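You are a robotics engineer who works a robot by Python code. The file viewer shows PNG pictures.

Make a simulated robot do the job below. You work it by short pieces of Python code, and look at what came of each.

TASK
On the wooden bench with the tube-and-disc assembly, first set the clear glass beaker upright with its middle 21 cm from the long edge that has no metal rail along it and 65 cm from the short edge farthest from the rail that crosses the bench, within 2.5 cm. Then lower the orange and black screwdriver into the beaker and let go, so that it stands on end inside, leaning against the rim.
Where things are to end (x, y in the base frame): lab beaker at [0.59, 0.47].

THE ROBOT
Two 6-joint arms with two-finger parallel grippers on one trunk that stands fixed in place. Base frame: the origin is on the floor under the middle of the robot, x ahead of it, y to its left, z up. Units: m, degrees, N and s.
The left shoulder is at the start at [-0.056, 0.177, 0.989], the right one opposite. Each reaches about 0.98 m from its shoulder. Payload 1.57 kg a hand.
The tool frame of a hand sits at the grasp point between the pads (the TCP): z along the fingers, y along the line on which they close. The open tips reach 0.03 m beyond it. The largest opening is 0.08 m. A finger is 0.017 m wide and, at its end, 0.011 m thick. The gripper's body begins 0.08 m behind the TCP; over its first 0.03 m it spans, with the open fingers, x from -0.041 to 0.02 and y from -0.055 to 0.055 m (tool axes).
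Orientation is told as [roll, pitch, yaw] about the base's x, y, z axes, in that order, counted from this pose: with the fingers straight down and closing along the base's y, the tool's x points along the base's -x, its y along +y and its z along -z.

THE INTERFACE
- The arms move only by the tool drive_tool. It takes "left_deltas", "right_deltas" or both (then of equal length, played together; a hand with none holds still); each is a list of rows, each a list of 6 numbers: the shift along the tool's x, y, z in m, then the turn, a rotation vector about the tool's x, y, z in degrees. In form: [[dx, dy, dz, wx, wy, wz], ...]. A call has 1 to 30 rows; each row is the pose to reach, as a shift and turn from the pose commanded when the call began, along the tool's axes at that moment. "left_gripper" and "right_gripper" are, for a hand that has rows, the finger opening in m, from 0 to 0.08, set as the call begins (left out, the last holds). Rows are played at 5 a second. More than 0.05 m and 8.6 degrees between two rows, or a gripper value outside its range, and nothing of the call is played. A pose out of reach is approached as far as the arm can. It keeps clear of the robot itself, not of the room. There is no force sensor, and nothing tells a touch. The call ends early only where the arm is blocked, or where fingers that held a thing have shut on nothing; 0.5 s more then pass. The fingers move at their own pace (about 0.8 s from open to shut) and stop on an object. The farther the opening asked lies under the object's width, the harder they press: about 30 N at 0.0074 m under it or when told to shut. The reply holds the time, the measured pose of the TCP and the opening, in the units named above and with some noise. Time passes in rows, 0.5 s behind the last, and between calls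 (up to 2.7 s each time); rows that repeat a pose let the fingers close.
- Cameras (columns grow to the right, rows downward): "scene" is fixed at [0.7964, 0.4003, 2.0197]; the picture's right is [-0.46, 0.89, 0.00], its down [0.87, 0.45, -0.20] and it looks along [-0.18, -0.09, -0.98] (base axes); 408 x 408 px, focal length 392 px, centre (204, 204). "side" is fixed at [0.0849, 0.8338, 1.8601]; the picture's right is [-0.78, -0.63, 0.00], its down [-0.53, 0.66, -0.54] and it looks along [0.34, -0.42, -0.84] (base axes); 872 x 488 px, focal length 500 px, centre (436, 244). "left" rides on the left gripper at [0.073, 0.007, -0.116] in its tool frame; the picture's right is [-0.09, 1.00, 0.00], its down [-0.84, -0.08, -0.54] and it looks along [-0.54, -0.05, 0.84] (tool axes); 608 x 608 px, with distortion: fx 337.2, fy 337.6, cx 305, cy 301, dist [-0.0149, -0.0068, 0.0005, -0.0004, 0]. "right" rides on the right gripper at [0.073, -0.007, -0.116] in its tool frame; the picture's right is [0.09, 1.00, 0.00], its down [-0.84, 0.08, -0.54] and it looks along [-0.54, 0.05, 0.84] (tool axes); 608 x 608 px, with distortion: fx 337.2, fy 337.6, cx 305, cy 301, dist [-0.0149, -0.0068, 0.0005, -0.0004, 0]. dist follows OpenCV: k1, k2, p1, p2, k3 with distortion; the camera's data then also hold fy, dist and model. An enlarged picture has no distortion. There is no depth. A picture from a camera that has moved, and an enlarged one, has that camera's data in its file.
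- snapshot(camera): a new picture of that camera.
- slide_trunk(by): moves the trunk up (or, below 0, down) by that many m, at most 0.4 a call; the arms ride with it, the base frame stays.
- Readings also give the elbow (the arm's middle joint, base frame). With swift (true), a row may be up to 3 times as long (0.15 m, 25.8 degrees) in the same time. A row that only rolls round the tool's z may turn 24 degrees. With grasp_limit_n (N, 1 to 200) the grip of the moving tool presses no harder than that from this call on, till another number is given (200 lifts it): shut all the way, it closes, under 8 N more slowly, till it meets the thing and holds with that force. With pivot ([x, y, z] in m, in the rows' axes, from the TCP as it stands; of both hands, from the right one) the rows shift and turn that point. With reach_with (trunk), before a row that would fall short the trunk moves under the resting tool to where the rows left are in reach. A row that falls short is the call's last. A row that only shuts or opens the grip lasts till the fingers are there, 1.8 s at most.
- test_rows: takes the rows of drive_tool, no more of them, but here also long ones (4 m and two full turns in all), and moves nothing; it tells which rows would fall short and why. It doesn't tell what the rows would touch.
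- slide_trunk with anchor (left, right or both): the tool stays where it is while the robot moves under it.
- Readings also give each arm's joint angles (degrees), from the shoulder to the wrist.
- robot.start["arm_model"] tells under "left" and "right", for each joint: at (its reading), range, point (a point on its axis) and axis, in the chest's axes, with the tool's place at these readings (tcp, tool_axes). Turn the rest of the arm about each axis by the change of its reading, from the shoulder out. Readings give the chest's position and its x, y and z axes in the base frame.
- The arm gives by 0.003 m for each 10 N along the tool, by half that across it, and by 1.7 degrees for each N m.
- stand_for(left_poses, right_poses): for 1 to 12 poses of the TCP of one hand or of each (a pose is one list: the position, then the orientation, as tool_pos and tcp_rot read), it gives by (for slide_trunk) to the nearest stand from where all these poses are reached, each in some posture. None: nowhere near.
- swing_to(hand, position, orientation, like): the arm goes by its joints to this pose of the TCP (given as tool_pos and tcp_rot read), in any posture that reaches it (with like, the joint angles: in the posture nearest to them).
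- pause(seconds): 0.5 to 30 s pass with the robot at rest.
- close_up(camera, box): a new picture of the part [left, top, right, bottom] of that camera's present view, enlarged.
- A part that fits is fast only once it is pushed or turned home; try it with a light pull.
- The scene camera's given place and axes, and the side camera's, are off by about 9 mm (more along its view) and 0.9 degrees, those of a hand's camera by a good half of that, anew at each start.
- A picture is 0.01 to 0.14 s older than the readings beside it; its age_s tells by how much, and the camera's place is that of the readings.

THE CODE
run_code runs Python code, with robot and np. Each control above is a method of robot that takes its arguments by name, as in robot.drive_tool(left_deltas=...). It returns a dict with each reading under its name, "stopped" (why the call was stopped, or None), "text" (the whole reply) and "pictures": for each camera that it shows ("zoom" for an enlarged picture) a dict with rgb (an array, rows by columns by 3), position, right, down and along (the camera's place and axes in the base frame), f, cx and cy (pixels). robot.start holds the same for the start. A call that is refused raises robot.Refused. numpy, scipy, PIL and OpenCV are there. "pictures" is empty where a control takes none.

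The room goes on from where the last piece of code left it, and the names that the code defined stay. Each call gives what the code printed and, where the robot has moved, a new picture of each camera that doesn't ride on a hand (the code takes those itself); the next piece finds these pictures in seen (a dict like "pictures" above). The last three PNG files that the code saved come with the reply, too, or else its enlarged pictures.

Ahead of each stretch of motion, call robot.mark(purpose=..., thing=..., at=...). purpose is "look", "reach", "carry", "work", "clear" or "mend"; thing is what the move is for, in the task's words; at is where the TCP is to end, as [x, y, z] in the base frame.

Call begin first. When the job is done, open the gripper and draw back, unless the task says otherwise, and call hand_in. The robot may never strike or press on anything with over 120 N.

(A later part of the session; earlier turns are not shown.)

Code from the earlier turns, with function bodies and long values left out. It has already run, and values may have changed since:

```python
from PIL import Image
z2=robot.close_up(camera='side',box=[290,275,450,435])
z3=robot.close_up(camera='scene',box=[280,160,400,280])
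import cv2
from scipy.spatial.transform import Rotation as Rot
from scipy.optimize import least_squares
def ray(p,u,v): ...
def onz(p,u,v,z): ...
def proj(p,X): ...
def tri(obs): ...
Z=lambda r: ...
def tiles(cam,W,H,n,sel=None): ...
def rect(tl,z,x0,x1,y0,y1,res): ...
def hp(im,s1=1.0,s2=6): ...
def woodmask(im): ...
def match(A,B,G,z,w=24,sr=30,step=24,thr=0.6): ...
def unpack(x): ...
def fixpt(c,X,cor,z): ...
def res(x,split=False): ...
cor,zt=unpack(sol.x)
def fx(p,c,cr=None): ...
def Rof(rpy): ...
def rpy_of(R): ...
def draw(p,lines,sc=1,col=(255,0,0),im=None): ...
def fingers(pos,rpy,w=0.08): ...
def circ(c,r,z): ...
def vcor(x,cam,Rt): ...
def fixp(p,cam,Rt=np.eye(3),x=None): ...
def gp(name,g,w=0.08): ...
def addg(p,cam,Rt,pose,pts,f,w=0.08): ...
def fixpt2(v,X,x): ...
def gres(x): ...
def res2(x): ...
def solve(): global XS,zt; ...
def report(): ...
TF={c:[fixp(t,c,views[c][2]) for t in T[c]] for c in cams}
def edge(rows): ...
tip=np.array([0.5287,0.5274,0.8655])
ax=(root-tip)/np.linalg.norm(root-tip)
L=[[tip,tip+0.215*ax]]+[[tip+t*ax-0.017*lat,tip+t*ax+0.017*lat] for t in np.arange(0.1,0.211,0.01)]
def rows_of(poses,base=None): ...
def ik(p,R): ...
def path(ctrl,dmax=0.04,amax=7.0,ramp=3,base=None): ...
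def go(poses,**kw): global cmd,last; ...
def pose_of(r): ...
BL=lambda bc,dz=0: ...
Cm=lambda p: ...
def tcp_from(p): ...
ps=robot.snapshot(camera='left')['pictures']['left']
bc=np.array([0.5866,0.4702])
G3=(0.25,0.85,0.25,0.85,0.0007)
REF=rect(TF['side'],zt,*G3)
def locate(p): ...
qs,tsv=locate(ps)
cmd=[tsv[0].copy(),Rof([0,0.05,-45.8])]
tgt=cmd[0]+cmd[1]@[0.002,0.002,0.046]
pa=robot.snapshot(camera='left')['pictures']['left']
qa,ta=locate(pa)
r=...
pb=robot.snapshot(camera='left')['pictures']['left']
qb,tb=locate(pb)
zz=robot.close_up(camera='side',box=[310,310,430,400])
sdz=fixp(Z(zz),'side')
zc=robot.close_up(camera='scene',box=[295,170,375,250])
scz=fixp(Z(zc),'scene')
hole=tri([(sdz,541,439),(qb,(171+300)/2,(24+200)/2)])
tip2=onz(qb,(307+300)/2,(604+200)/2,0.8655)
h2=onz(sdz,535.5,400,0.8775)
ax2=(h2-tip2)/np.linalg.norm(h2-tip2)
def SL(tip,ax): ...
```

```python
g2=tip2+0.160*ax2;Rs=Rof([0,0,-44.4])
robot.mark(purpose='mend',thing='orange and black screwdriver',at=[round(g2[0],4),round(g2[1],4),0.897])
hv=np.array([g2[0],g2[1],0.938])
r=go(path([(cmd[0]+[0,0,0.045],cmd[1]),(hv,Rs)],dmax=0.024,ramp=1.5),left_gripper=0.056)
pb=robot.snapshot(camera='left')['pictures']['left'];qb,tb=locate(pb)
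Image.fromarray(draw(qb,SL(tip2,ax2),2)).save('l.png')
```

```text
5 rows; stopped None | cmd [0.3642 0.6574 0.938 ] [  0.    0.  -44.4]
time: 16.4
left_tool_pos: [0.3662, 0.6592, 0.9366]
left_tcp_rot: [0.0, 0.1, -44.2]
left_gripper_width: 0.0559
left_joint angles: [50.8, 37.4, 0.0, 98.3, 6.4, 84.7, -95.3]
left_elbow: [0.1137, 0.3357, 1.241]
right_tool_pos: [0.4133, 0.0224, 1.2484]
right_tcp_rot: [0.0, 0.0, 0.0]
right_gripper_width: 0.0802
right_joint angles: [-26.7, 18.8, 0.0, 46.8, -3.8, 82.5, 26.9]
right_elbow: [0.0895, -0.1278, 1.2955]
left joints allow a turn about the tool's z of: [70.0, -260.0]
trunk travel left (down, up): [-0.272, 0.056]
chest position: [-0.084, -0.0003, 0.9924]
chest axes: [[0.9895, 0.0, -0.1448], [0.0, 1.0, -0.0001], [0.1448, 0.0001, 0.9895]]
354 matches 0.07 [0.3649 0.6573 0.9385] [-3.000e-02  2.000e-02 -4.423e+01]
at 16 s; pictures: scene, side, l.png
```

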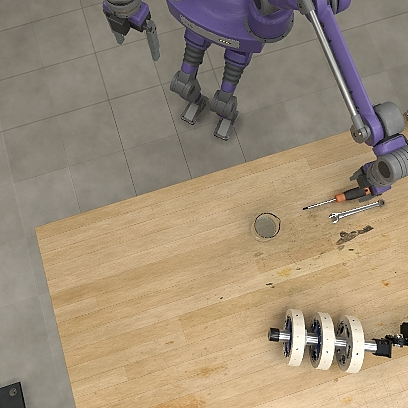

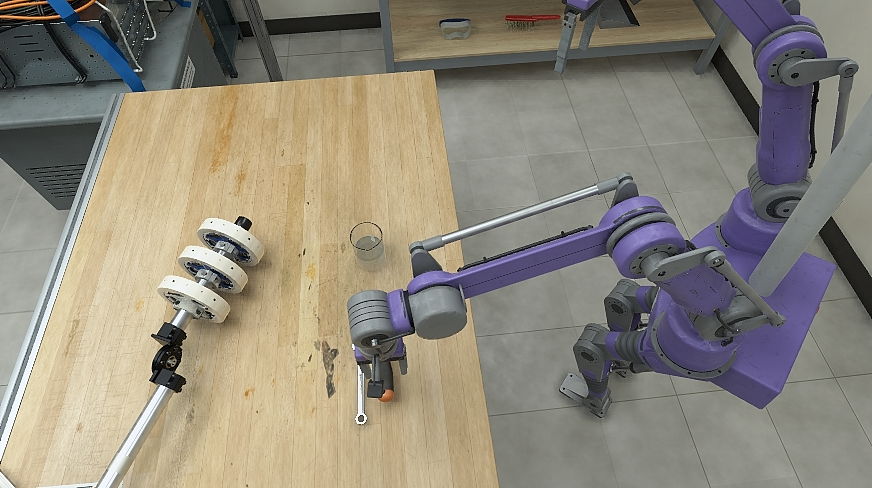

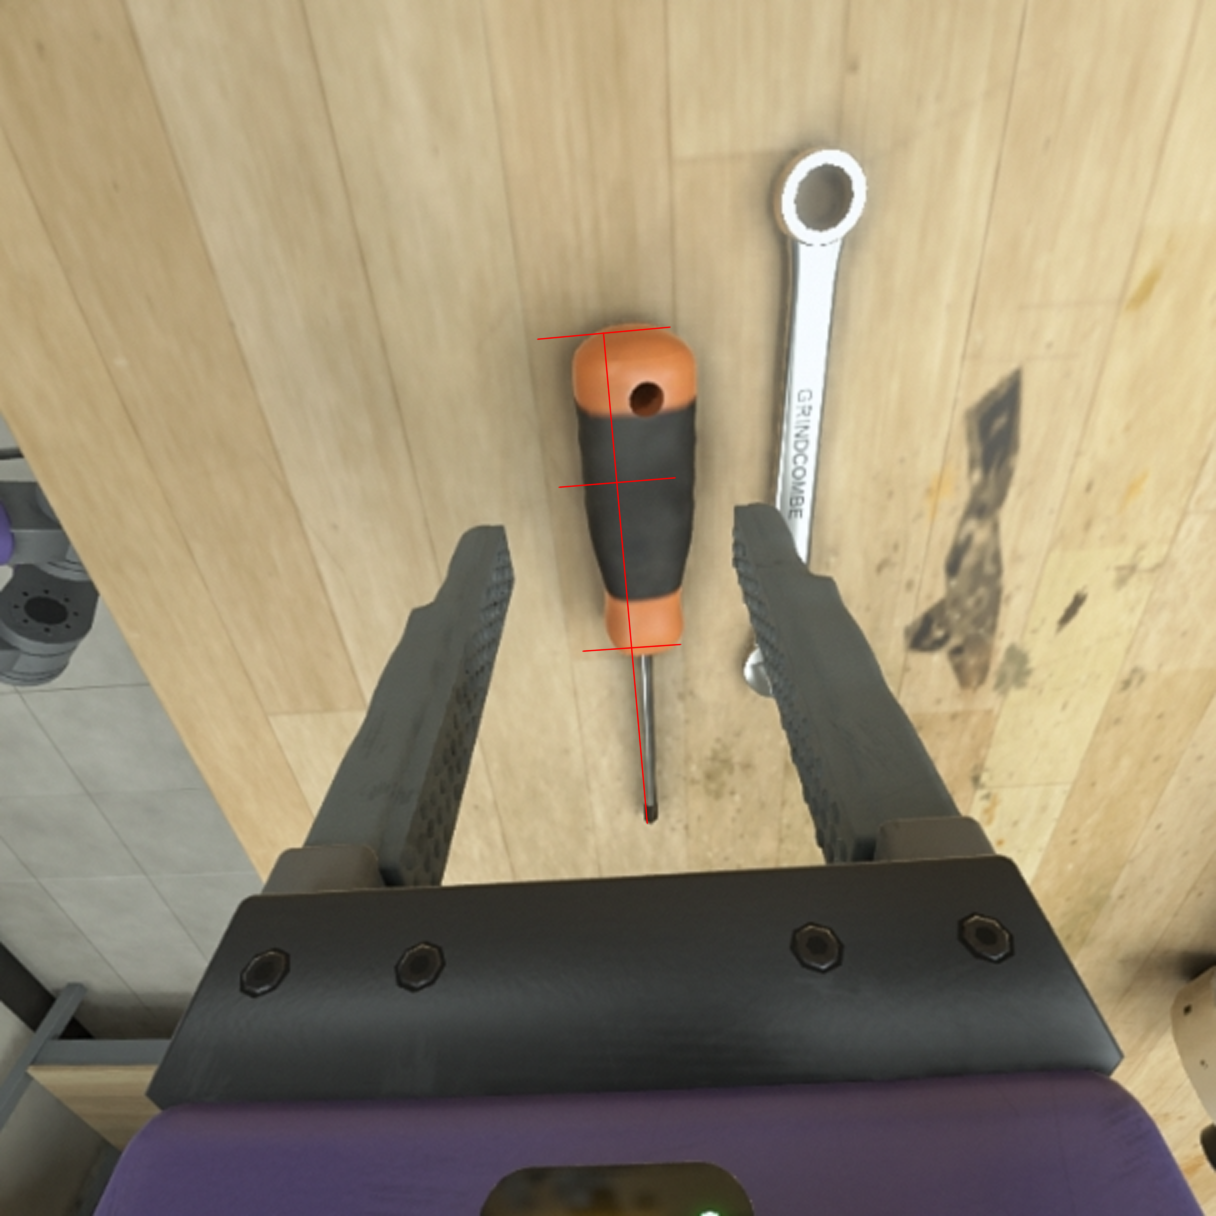

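```python
def orange(q):
    f=q['rgb'].astype(float);m=((f[...,0]>1.5*f[...,1])&(f[...,0]>1.9*f[...,2])&(f[...,0]>70)).astype(np.uint8)
    n,lb,st,ce=cv2.connectedComponentsWithStats(m)
    k=np.argsort(-st[1:,4])[:2]+1
    return sorted([[st[i,0]+st[i,2]/2,st[i,1]+st[i,3]/2,st[i,2],st[i,3]] for i in k],key=lambda a:a[1])
pc=robot.snapshot(camera='left')['pictures']['left'];qc,tc=locate(pc)
o0,o1=np.array(orange(qb)),np.array(orange(qc));print(o0,o1)
assert np.abs(o0-o1)[:,:2].max()<2.5
tip2=onz(qb,651/2,824/2,0.8655);h2=onz(qb,637/2,450/2,0.8775);ax2=(h2-tip2)/np.linalg.norm(h2-tip2)
yw=np.degrees(np.arctan2(-ax2[1],-ax2[0]));g2=tip2+0.162*ax2;print(tip2,g2,yw)
cmd=[tc[0].copy(),tc[1].copy()]
Rs=Rof([0,0,yw]);Sg=np.array([g2[0],g2[1],0.8985])
robot.mark(purpose='reach',thing='orange and black screwdriver',at=Sg.round(4).tolist())
r=go(path([(Sg+[0,0,0.02],Rs),(Sg,Rs)],dmax=0.016,ramp=2),left_gripper=0.051)
pa=robot.snapshot(camera='left')['pictures']['left'];qa,ta=locate(pa)
oa=orange(qa);X=onz(qa,oa[0][0],oa[0][1],0.882);e=ta[1].T@(X-ta[0]);print('end cap in tool',e)
if r['stopped'] is None and abs(ta[0][2]-0.8985)<0.003 and abs(e[1])<0.004 and abs(e[0]-0.033)<0.008:
    r=go([tuple(cmd)],left_gripper=0.0,grasp_limit_n=28)
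pb=robot.snapshot(camera='left')['pictures']['left'];qb,tb=locate(pb)
Image.fromarray(np.hstack([draw(qa,SL(tip2,ax2),2)[200:1000,300:950],draw(qb,SL(tip2,ax2),2)[200:1000,300:950]])).save('l.png')
```

```text
352 matches 0.08 [0.3649 0.6573 0.9385] [-4.000e-02  1.000e-02 -4.423e+01]
[[317.5 185.   59.   44. ]
 [322.5 311.5  37.   29. ]] [[317.5 185.   59.   44. ]
 [322.5 311.5  37.   29. ]]
[0.47967091 0.54655248 0.8655    ] [0.36743435 0.66283118 0.87673466] -46.01338175358841
4 rows; stopped None | cmd [0.3674 0.6628 0.8985] [  0.   0. -46.]
time: 17.5
left_tool_pos: [0.368, 0.6638, 0.8958]
left_tcp_rot: [0.0, 0.0, -46.0]
left_gripper_width: 0.0512
left_joint angles: [50.5, 40.4, 0.0, 103.5, 6.4, 84.7, -96.8]
left_elbow: [0.1215, 0.3465, 1.2289]
right_tool_pos: [0.4133, 0.0223, 1.2484]
right_tcp_rot: [0.0, 0.0, 0.0]
right_gripper_width: 0.0802
right_joint angles: [-26.7, 18.8, 0.0, 46.8, -3.8, 82.5, 26.9]
right_elbow: [0.0895, -0.1278, 1.2955]
left joints allow a turn about the tool's z of: [70.0, -270.0]
trunk travel left (down, up): [-0.272, 0.056]
chest position: [-0.0841, -0.0004, 0.9924]
chest axes: [[0.9895, 0.0, -0.1448], [0.0, 1.0, 0.0], [0.1448, 0.0, 0.9895]]
218 matches 0.07 [0.3668 0.6622 0.8981] [-5.000e-02  2.000e-02 -4.603e+01]
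end cap in tool [0.03413124 0.0012887  0.01609393]
1 rows; stopped None | cmd [0.3674 0.6628 0.8985] [  0.   0. -46.]
time: 18.3
left_tool_pos: [0.368, 0.6636, 0.8959]
left_tcp_rot: [0.0, 0.1, -46.0]
left_gripper_width: 0.0326
left_joint angles: [50.5, 40.4, 0.0, 103.5, 6.4, 84.7, -96.8]
left_elbow: [0.1215, 0.3465, 1.2289]
right_tool_pos: [0.4132, 0.0223, 1.2483]
right_tcp_rot: [0.0, 0.0, 0.0]
right_gripper_width: 0.0802
right_joint angles: [-26.7, 18.8, 0.0, 46.8, -3.8, 82.5, 26.9]
right_elbow: [0.0895, -0.1278, 1.2955]
left joints allow a turn about the tool's z of: [70.0, -270.0]
trunk travel left (down, up): [-0.272, 0.056]
chest position: [-0.0841, -0.0004, 0.9924]
chest axes: [[0.9895, 0.0, -0.1448], [0.0, 1.0, 0.0], [0.1448, 0.0, 0.9895]]
242 matches 0.06 [0.3667 0.662  0.8983] [-6.000e-02  4.000e-02 -4.603e+01]
at 18 s; pictures: scene, side, l.png
```

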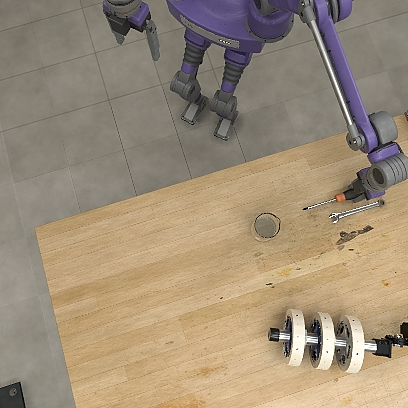

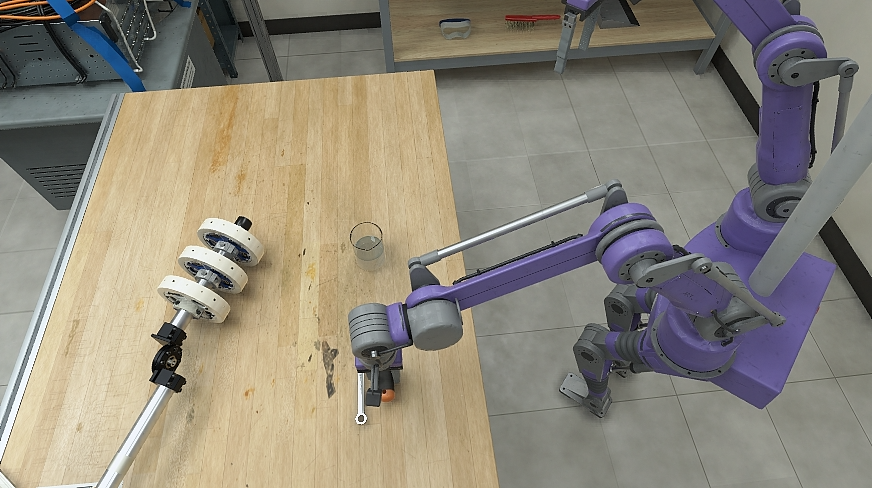

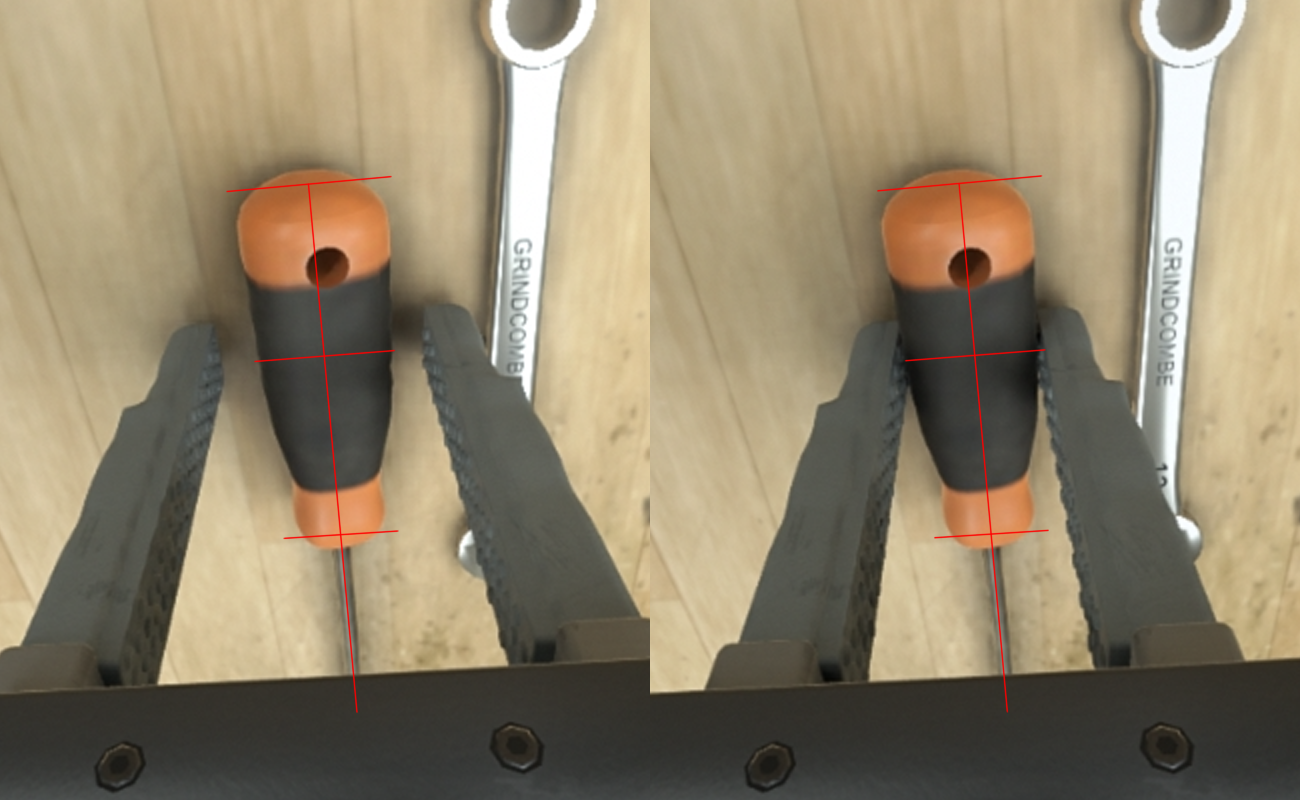

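```python
cmd=[tb[0].copy(),tb[1].copy()]
tipT=tb[1].T@(tip2-tb[0]);axT=tb[1].T@ax2;tipT[1]=0;axT[1]=0;axT/=np.linalg.norm(axT);print(tipT,axT)
o_grasp=np.array(orange(qb))
az=80;u=np.array([np.cos(np.radians(az)),np.sin(np.radians(az)),0])
def pose_tip(tp,lean):
    R=Rof([0,90-lean-np.degrees(np.arcsin(-axT[2])),az-180]);return (np.array(tp)-R@tipT,R)
bc3=np.r_[bc,zt]
E=pose_tip(bc3-0.006*u+[0,0,0.112],22);Fp=pose_tip(bc3-0.028*u+[0,0,0.005],26.5)
pp=path([(cmd[0]+[0,0,0.10],cmd[1]),(np.array([0.47,0.62,1.13]),Rof([0,32,-72])),(E[0]+[-0.01,0.005,0.025],Rof([0,60,-98])),E],dmax=0.04,amax=7.5,ramp=3)
for p,R in pp:
    tp=p+R@tipT;print(p.round(3),ik(p,R),'tip',np.linalg.norm(tp[:2]-bc).round(3),(tp[2]-zt).round(3))
t=robot.test_rows(left_deltas=rows_of(pp+[Fp,(Fp[0]-0.12*Fp[1][:,2],Fp[1])]))['text'];print(t)
ok=all((np.linalg.norm((p+R@tipT)[:2]-bc)>0.06) or ((p+R@tipT)[2]-zt>0.11) for p,R in pp)
assert ok and 'every row' in t
robot.mark(purpose='carry',thing='orange and black screwdriver',at=Fp[0].round(4).tolist())
r=go(pp)
def look():
    global pb,qb,tb,zA,zB
    pb=robot.snapshot(camera='left')['pictures']['left'];qb,tb=locate(pb);print('orange shift',(np.array(orange(qb))-o_grasp).tolist())
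    tp=tb[0]+tb[1]@tipT;a=tb[1]@axT;print('tip rel',(tp-bc3).round(4),'along u',((tp-bc3)@u).round(4))
    Ls=[[tp,tp+0.205*a]]+BL(bc)
    zA=fixp(Z(robot.close_up(camera='side',box=[290,180,450,280])),'side');zB=fixp(Z(robot.close_up(camera='scene',box=[235,175,325,265])),'scene')
    Image.fromarray(draw(qb,Ls,2)).save('l.png');Image.fromarray(draw(zA,Ls,2)).save('a.png');Image.fromarray(draw(zB,Ls,3)).save('b.png')
look()
```

```text
[-0.1615469   0.          0.03267254] [ 0.99764472  0.         -0.06859311]
[0.367 0.662 0.909] (0.563, array([ 51.,  39., 102.,   6.,  85., -97.])) tip 0.131 0.015
[0.369 0.661 0.937] (0.571, array([ 50.,  38.,  98.,   6.,  85., -97.])) tip 0.13 0.041
[0.375 0.659 0.974] (0.584, array([ 50.,  36.,  92.,   4.,  84., -98.])) tip 0.125 0.073
[0.387 0.654 1.01 ] (0.598, array([ 48.,  36.,  86.,   0.,  82., -98.])) tip 0.118 0.1
[0.402 0.648 1.041] (0.61, array([ 45.,  36.,  80.,  -5.,  81., -99.])) tip 0.109 0.117
[0.419 0.641 1.065] (0.621, array([ 42.,  36.,  76., -10.,  79., -99.])) tip 0.102 0.128
[0.437 0.632 1.086] (0.629, array([ 39.,  37.,  72., -16.,  78., -99.])) tip 0.095 0.135
[0.456 0.622 1.104] (0.634, array([ 35.,  37.,  69., -22.,  76., -99.])) tip 0.087 0.141
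[0.475 0.609 1.12 ] (0.635, array([ 32.,  37.,  68., -28.,  75., -98.])) tip 0.078 0.145
[0.495 0.593 1.132] (0.632, array([ 28.,  35.,  69., -34.,  73., -97.])) tip 0.068 0.146
[0.515 0.576 1.14 ] (0.627, array([ 25.,  34.,  70., -39.,  71., -97.])) tip 0.056 0.145
[0.535 0.556 1.146] (0.619, array([ 21.,  32.,  73., -45.,  70., -96.])) tip 0.043 0.143
[0.556 0.537 1.148] (0.611, array([ 18.,  31.,  75., -51.,  68., -95.])) tip 0.03 0.138
[0.575 0.519 1.147] (0.601, array([ 15.,  30.,  79., -57.,  67., -94.])) tip 0.017 0.131
[0.589 0.508 1.139] (0.591, array([ 13.,  30.,  83., -62.,  66., -93.])) tip 0.009 0.12
[0.593 0.505 1.132] (0.586, array([ 13.,  30.,  85., -63.,  66., -93.])) tip 0.006 0.112
every row is in reach
16 rows; stopped None | cmd [0.5927 0.5049 1.1323] [   0.    64.1 -100. ]
time: 21.9
left_tool_pos: [0.5944, 0.5073, 1.132]
left_tcp_rot: [0.5, 63.9, -99.8]
left_gripper_width: 0.0326
left_joint angles: [13.3, 30.5, 0.0, 84.7, -63.1, 65.3, -92.8]
left_elbow: [0.155, 0.217, 1.2581]
right_tool_pos: [0.4132, 0.0223, 1.2483]
right_tcp_rot: [0.0, 0.0, 0.0]
right_gripper_width: 0.0802
right_joint angles: [-26.7, 18.8, 0.0, 46.8, -3.8, 82.5, 26.9]
right_elbow: [0.0895, -0.1278, 1.2955]
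left joints allow a turn about the tool's z of: [80.0, -260.0]
trunk travel left (down, up): [-0.272, 0.056]
chest position: [-0.0841, -0.0003, 0.9923]
chest axes: [[0.9895, 0.0, -0.1447], [0.0, 1.0, -0.0001], [0.1447, 0.0001, 0.9895]]
626 matches 0.05 [0.5922 0.5052 1.1315] [  0.12  63.9  -99.83]
orange shift [[0.0, 1.5, -2.0, -3.0], [0.0, -0.5, 0.0, 1.0]]
tip rel [-0.0015 -0.0062  0.1113] along u -0.0063
at 22 s; pictures: scene, side, l.png, a.png, b.png
```

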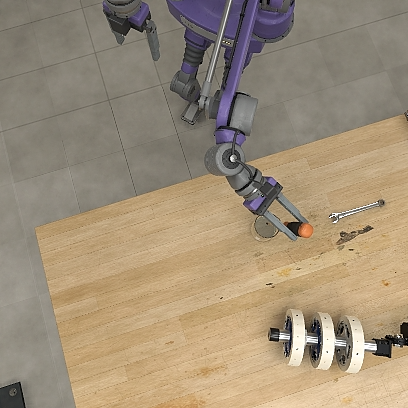

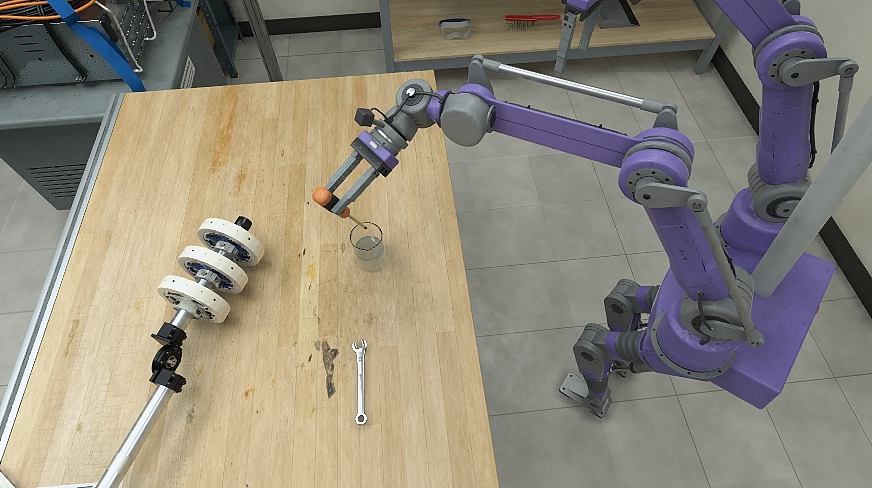

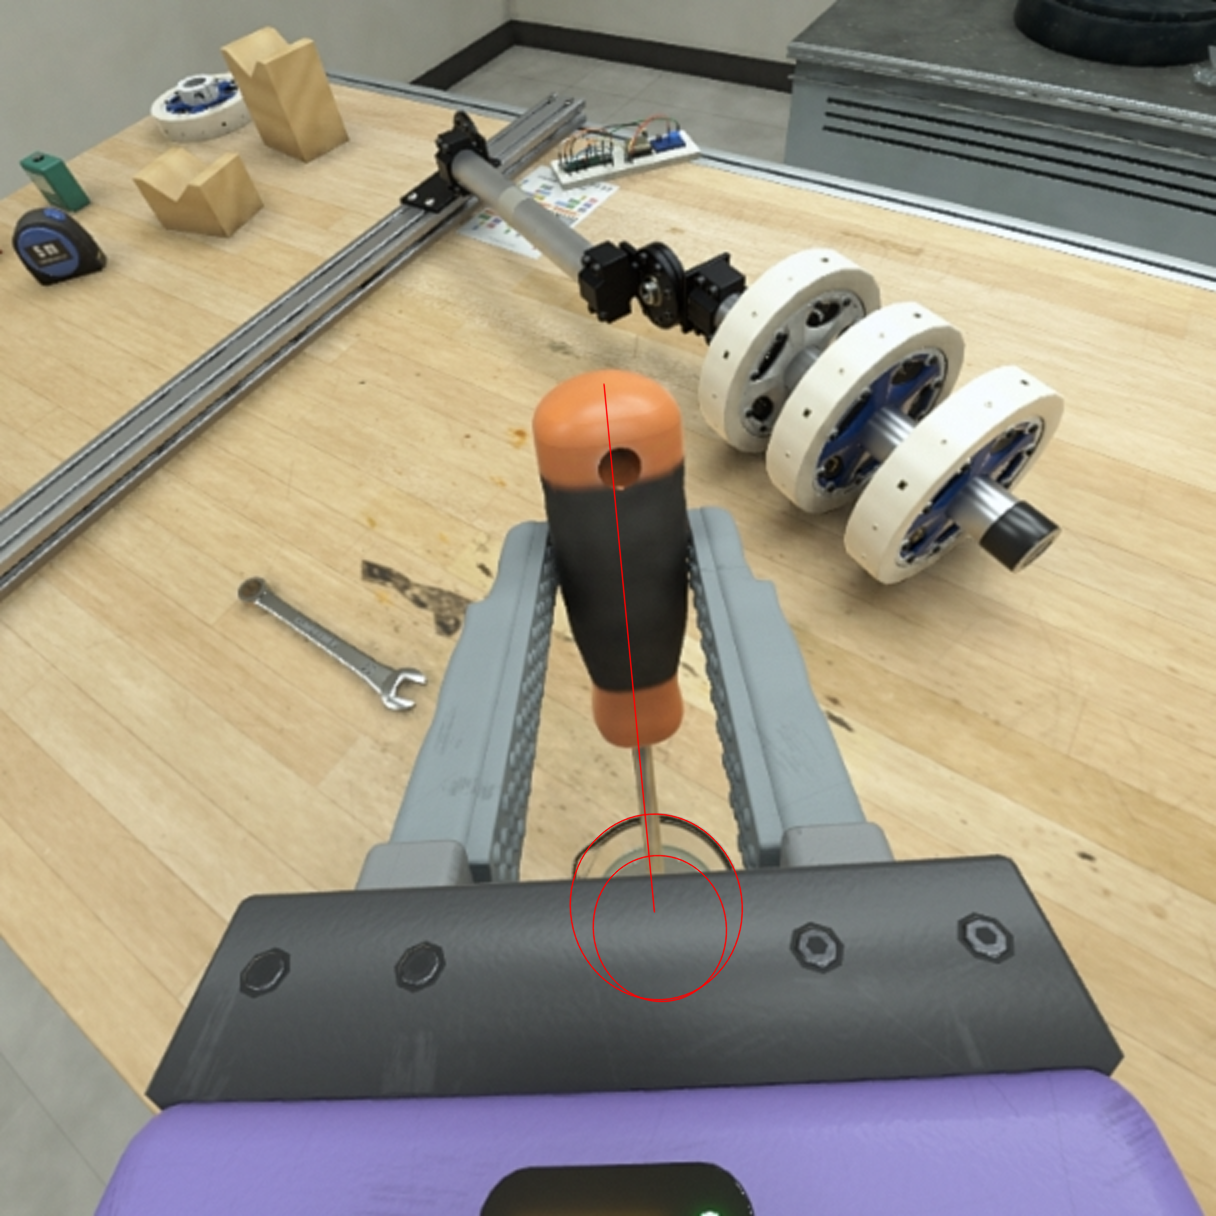

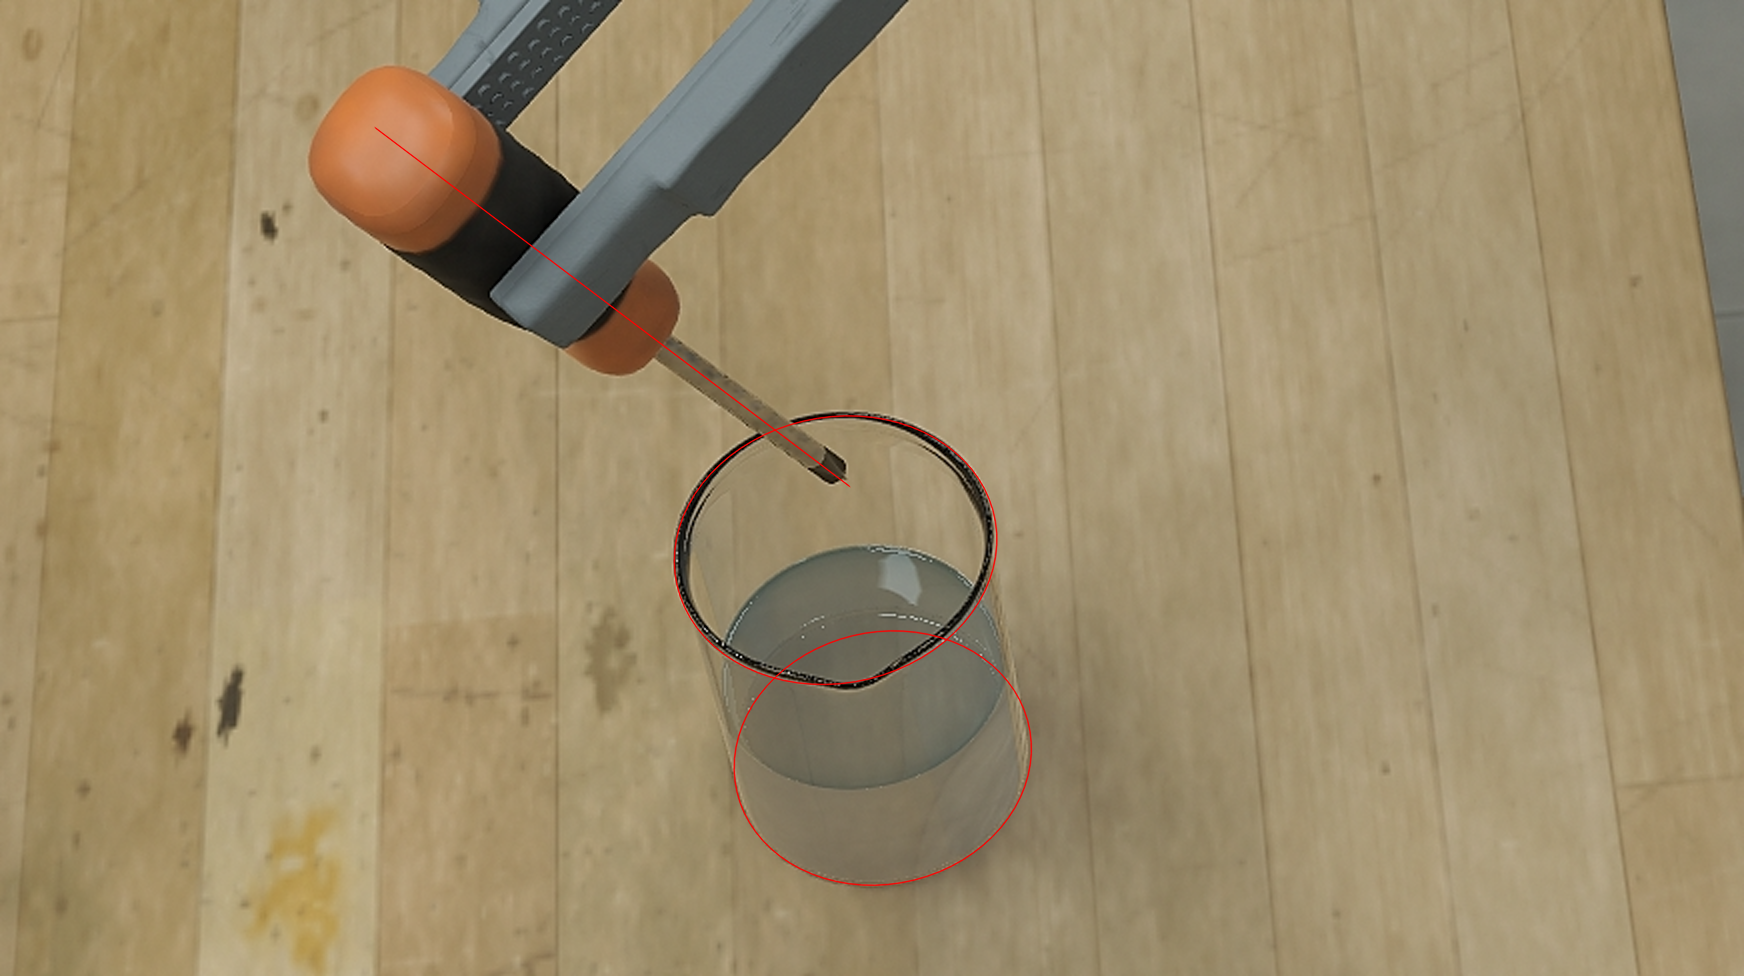

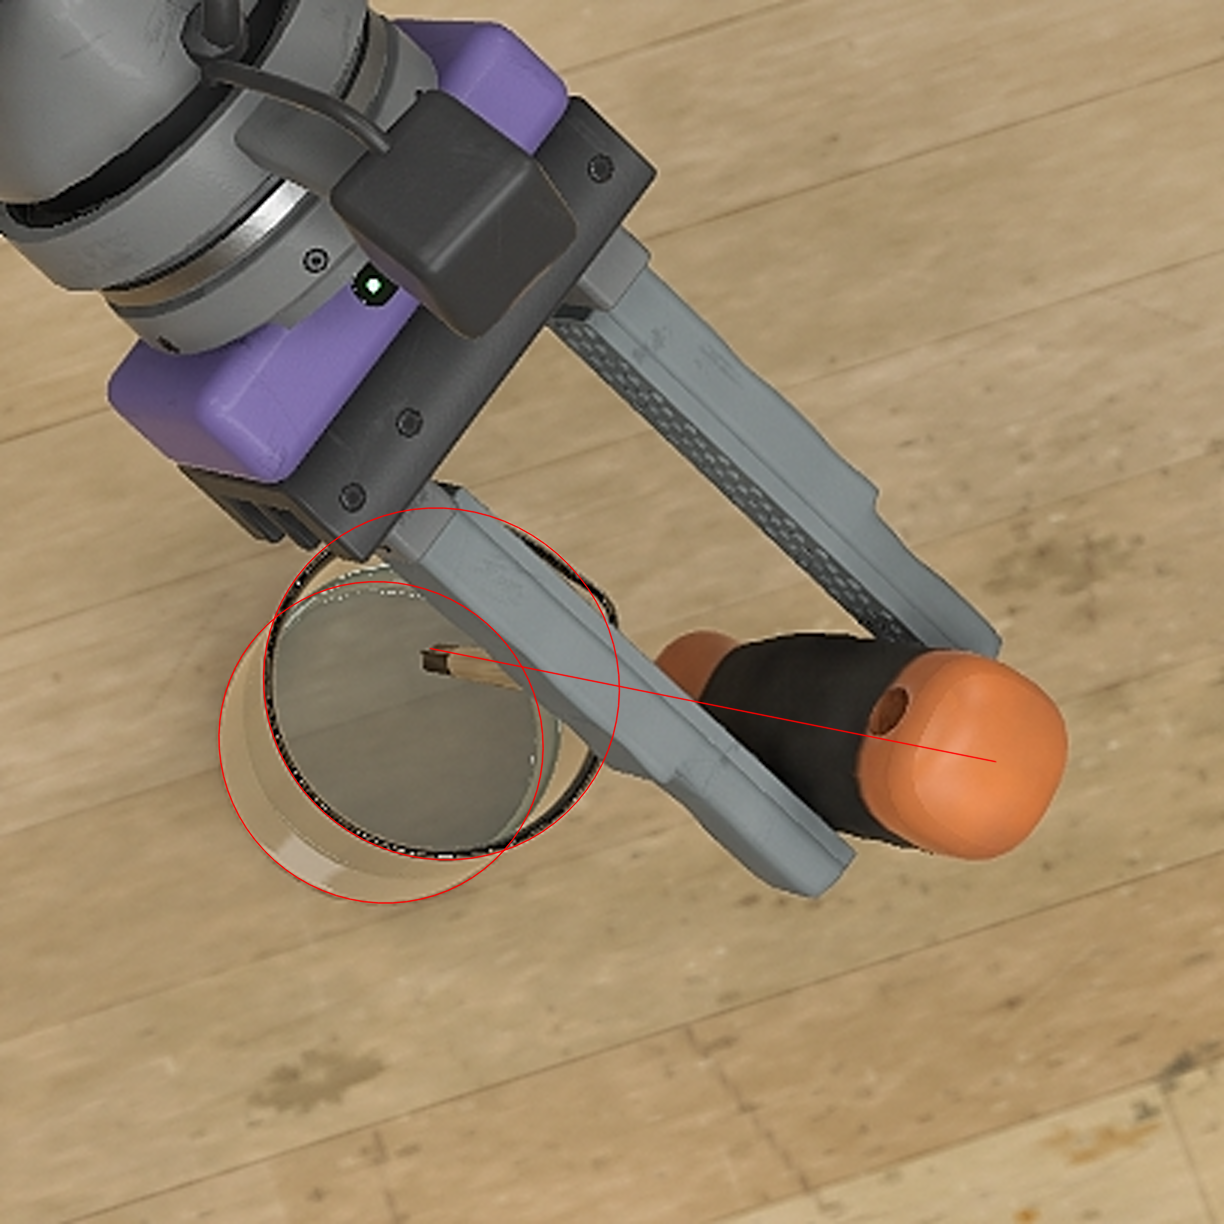

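```python
cmd=[tb[0].copy(),tb[1].copy()]
tipT[1]=0.001
Fp=pose_tip(bc3-0.028*u+[0,0,0.004],26.5);mid=pose_tip(bc3-0.025*u+[0,0,0.05],24)
pp=path([mid,Fp],dmax=0.018,ramp=3.5)
rim=circ(bc,0.033,zt+0.094)
for p,R in pp:
    tp=p+R@tipT;a=R@axT;t_=(rim-tp)@a;d=np.linalg.norm(rim-tp-np.outer(t_,a),axis=1)
    print((tp-bc3).round(3),(d-np.interp(t_,[0,0.098,0.1,0.106,0.125,0.15],[.003,.003,.011,.0135,.013,.017])).min().round(4))
r=go(pp)
look()
```

```text
[-0.001 -0.007  0.108] 0.0155
[-0.001 -0.01   0.097] 0.0165
[-0.002 -0.014  0.082] 0.0186
[-0.003 -0.018  0.066] 0.0216
[-0.004 -0.022  0.049] 0.0255
[-0.004 -0.024  0.033] 0.0234
[-0.005 -0.026  0.018] 0.0177
[-0.005 -0.027  0.008] 0.0034
[-0.005 -0.028  0.004] 0.001
9 rows; stopped None | cmd [0.5901 0.4956 1.0206] [   0.    59.6 -100. ]
time: 24.0
left_tool_pos: [0.5916, 0.4987, 1.0203]
left_tcp_rot: [-0.1, 59.9, -100.1]
left_gripper_width: 0.0326
left_joint angles: [13.0, 33.7, 0.0, 100.3, -58.8, 65.9, -94.6]
left_elbow: [0.1669, 0.2184, 1.2455]
right_tool_pos: [0.4135, 0.0223, 1.2482]
right_tcp_rot: [0.0, 0.0, 0.0]
right_gripper_width: 0.0802
right_joint angles: [-26.7, 18.8, 0.0, 46.8, -3.8, 82.5, 26.9]
right_elbow: [0.0895, -0.1278, 1.2955]
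left joints allow a turn about the tool's z of: [70.0, -260.0]
trunk travel left (down, up): [-0.272, 0.056]
chest position: [-0.0839, -0.0003, 0.9924]
chest axes: [[0.9894, 0.0, -0.1449], [0.0, 1.0, -0.0001], [0.1449, 0.0001, 0.9894]]
991 matches 0.04 [0.5901 0.4974 1.0215] [  -0.21   59.91 -100.21]
orange shift [[0.5, 1.0, -1.0, -2.0], [0.0, -0.5, 0.0, 1.0]]
tip rel [-0.005  -0.0249  0.0046] along u -0.0254
at 24 s; pictures: scene, side, l.png, a.png, b.png
```

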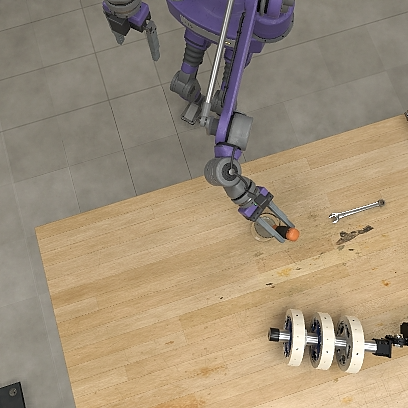

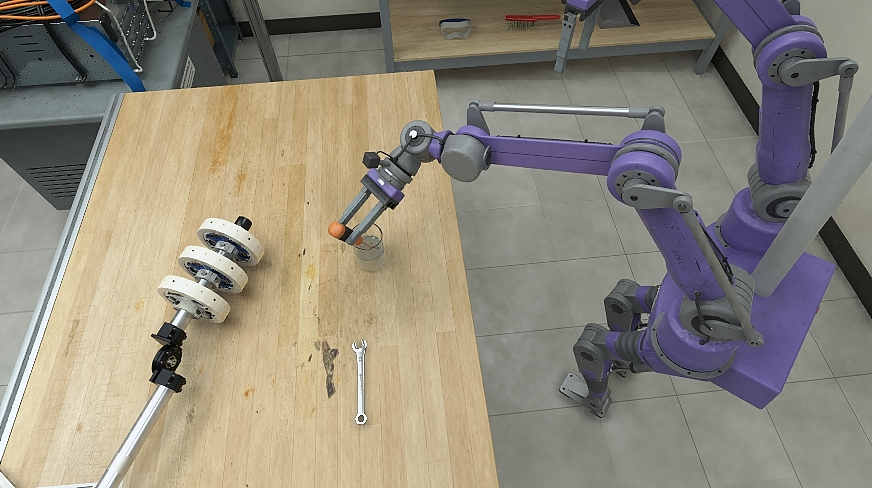

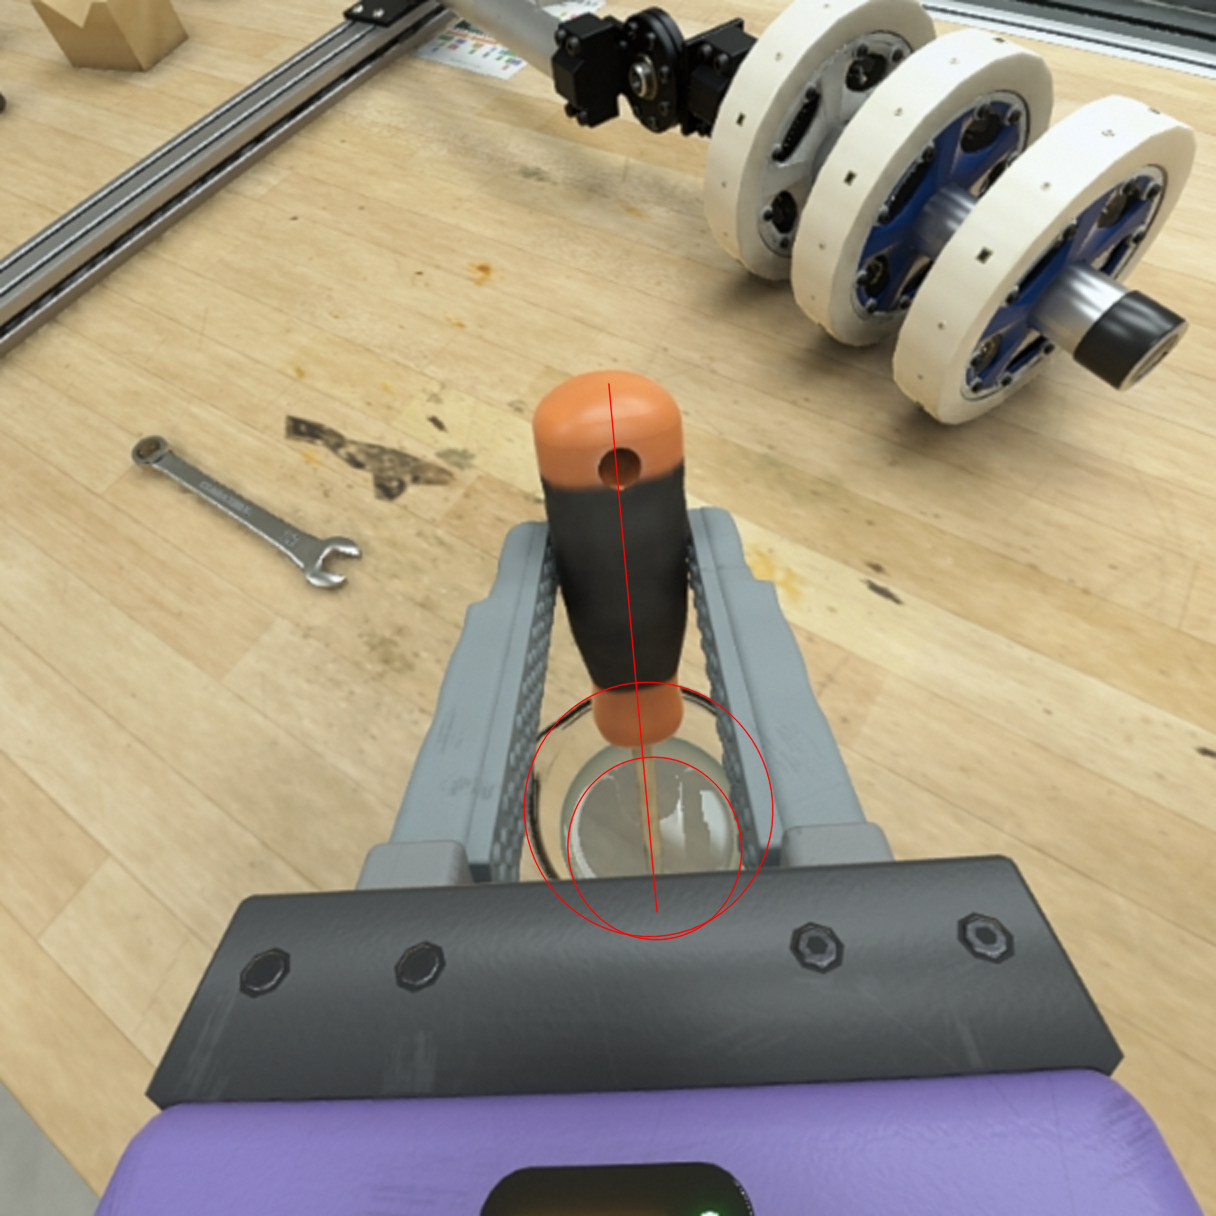

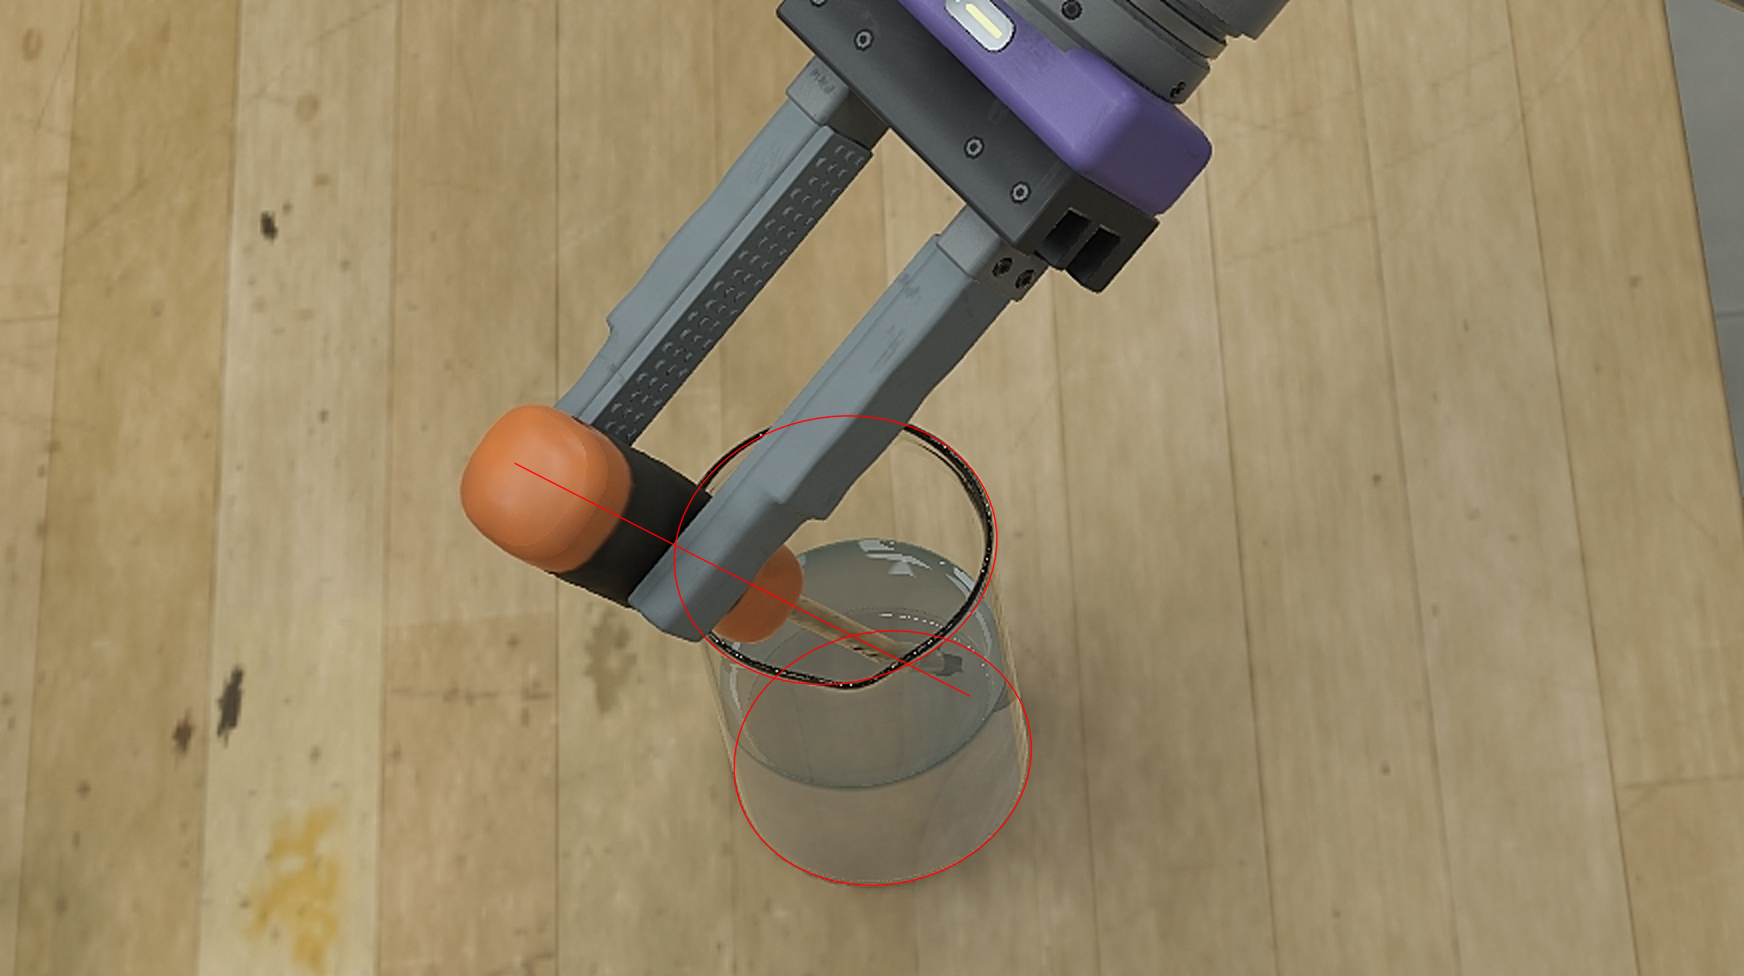

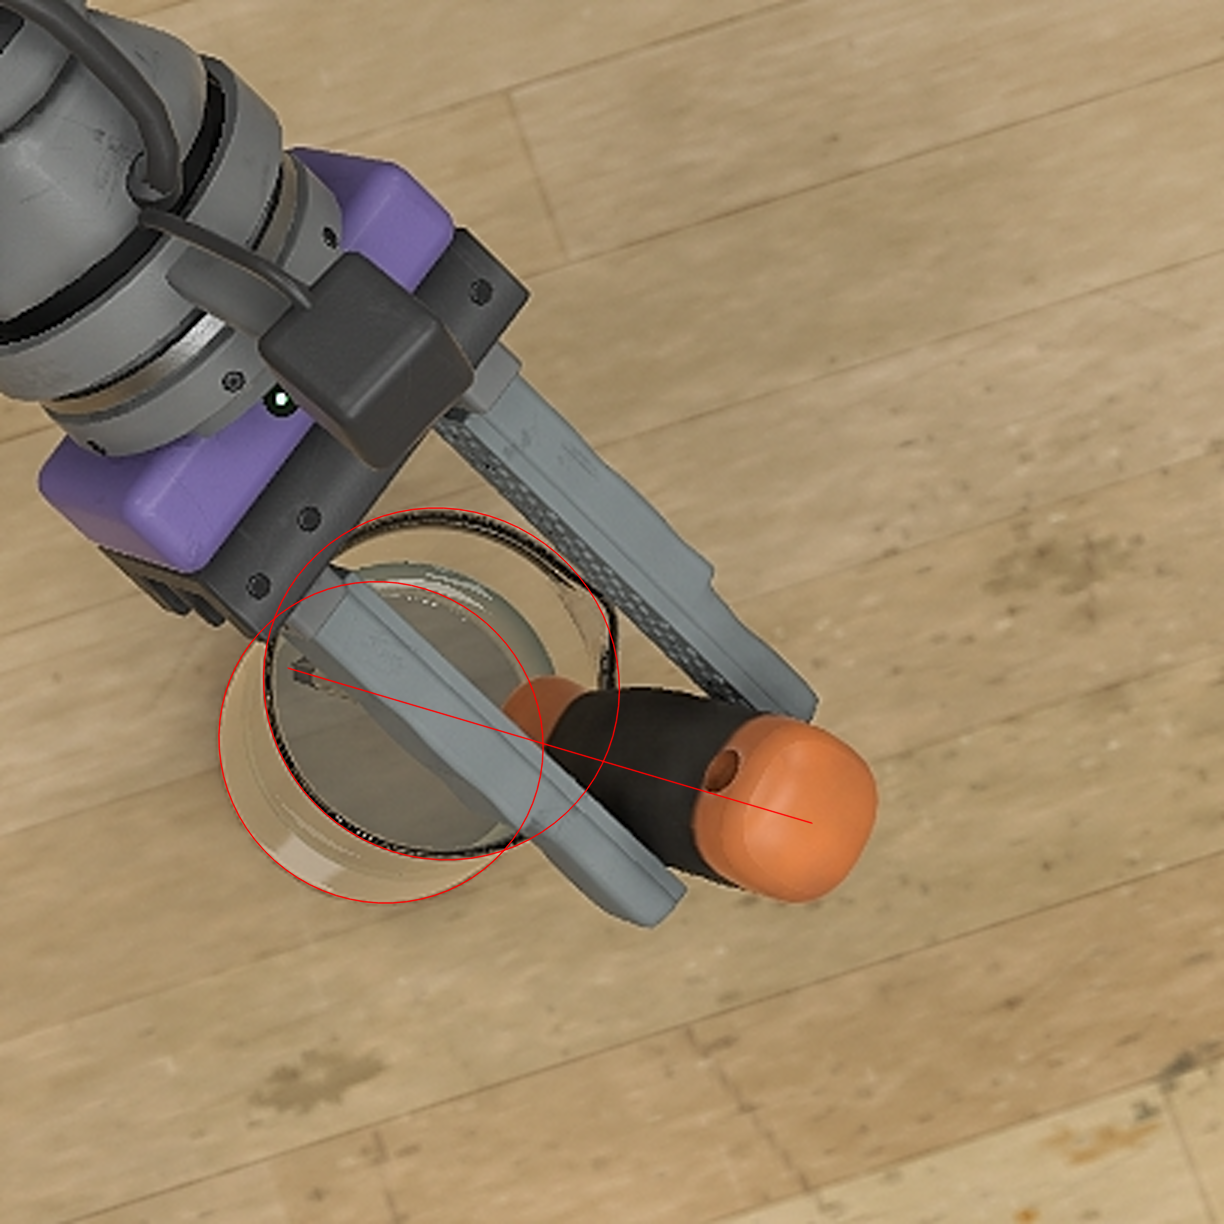

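```python
away=cmd[0]-0.13*cmd[1][:,2]+np.array([-0.02,0,0.02])
robot.mark(purpose='clear',thing='orange and black screwdriver',at=away.round(4).tolist())
r=go([tuple(cmd)],left_gripper=0.08)
look()
```

```text
1 rows; stopped None | cmd [0.5901 0.4956 1.0206] [   0.    59.6 -100. ]
time: 25.0
left_tool_pos: [0.5915, 0.4988, 1.0203]
left_tcp_rot: [-0.1, 59.9, -100.1]
left_gripper_width: 0.0795
left_joint angles: [13.0, 33.7, 0.0, 100.3, -58.7, 65.9, -94.6]
left_elbow: [0.1701, 0.2193, 1.2453]
right_tool_pos: [0.4132, 0.0223, 1.2483]
right_tcp_rot: [0.0, 0.0, 0.0]
right_gripper_width: 0.0802
right_joint angles: [-26.7, 18.8, 0.0, 46.8, -3.8, 82.5, 26.9]
right_elbow: [0.0895, -0.1278, 1.2955]
left joints allow a turn about the tool's z of: [70.0, -260.0]
trunk travel left (down, up): [-0.272, 0.056]
chest position: [-0.0841, -0.0004, 0.9924]
chest axes: [[0.9895, 0.0, -0.1448], [0.0, 1.0, 0.0], [0.1448, 0.0, 0.9895]]
809 matches 0.04 [0.59   0.4975 1.0215] [  -0.21   59.88 -100.19]
orange shift [[0.5, 8.0, -3.0, -4.0], [0.5, 4.5, -1.0, 1.0]]
tip rel [-0.0051 -0.0249  0.0047] along u -0.0254
at 25 s; pictures: scene, side, l.png, a.png, b.png
```

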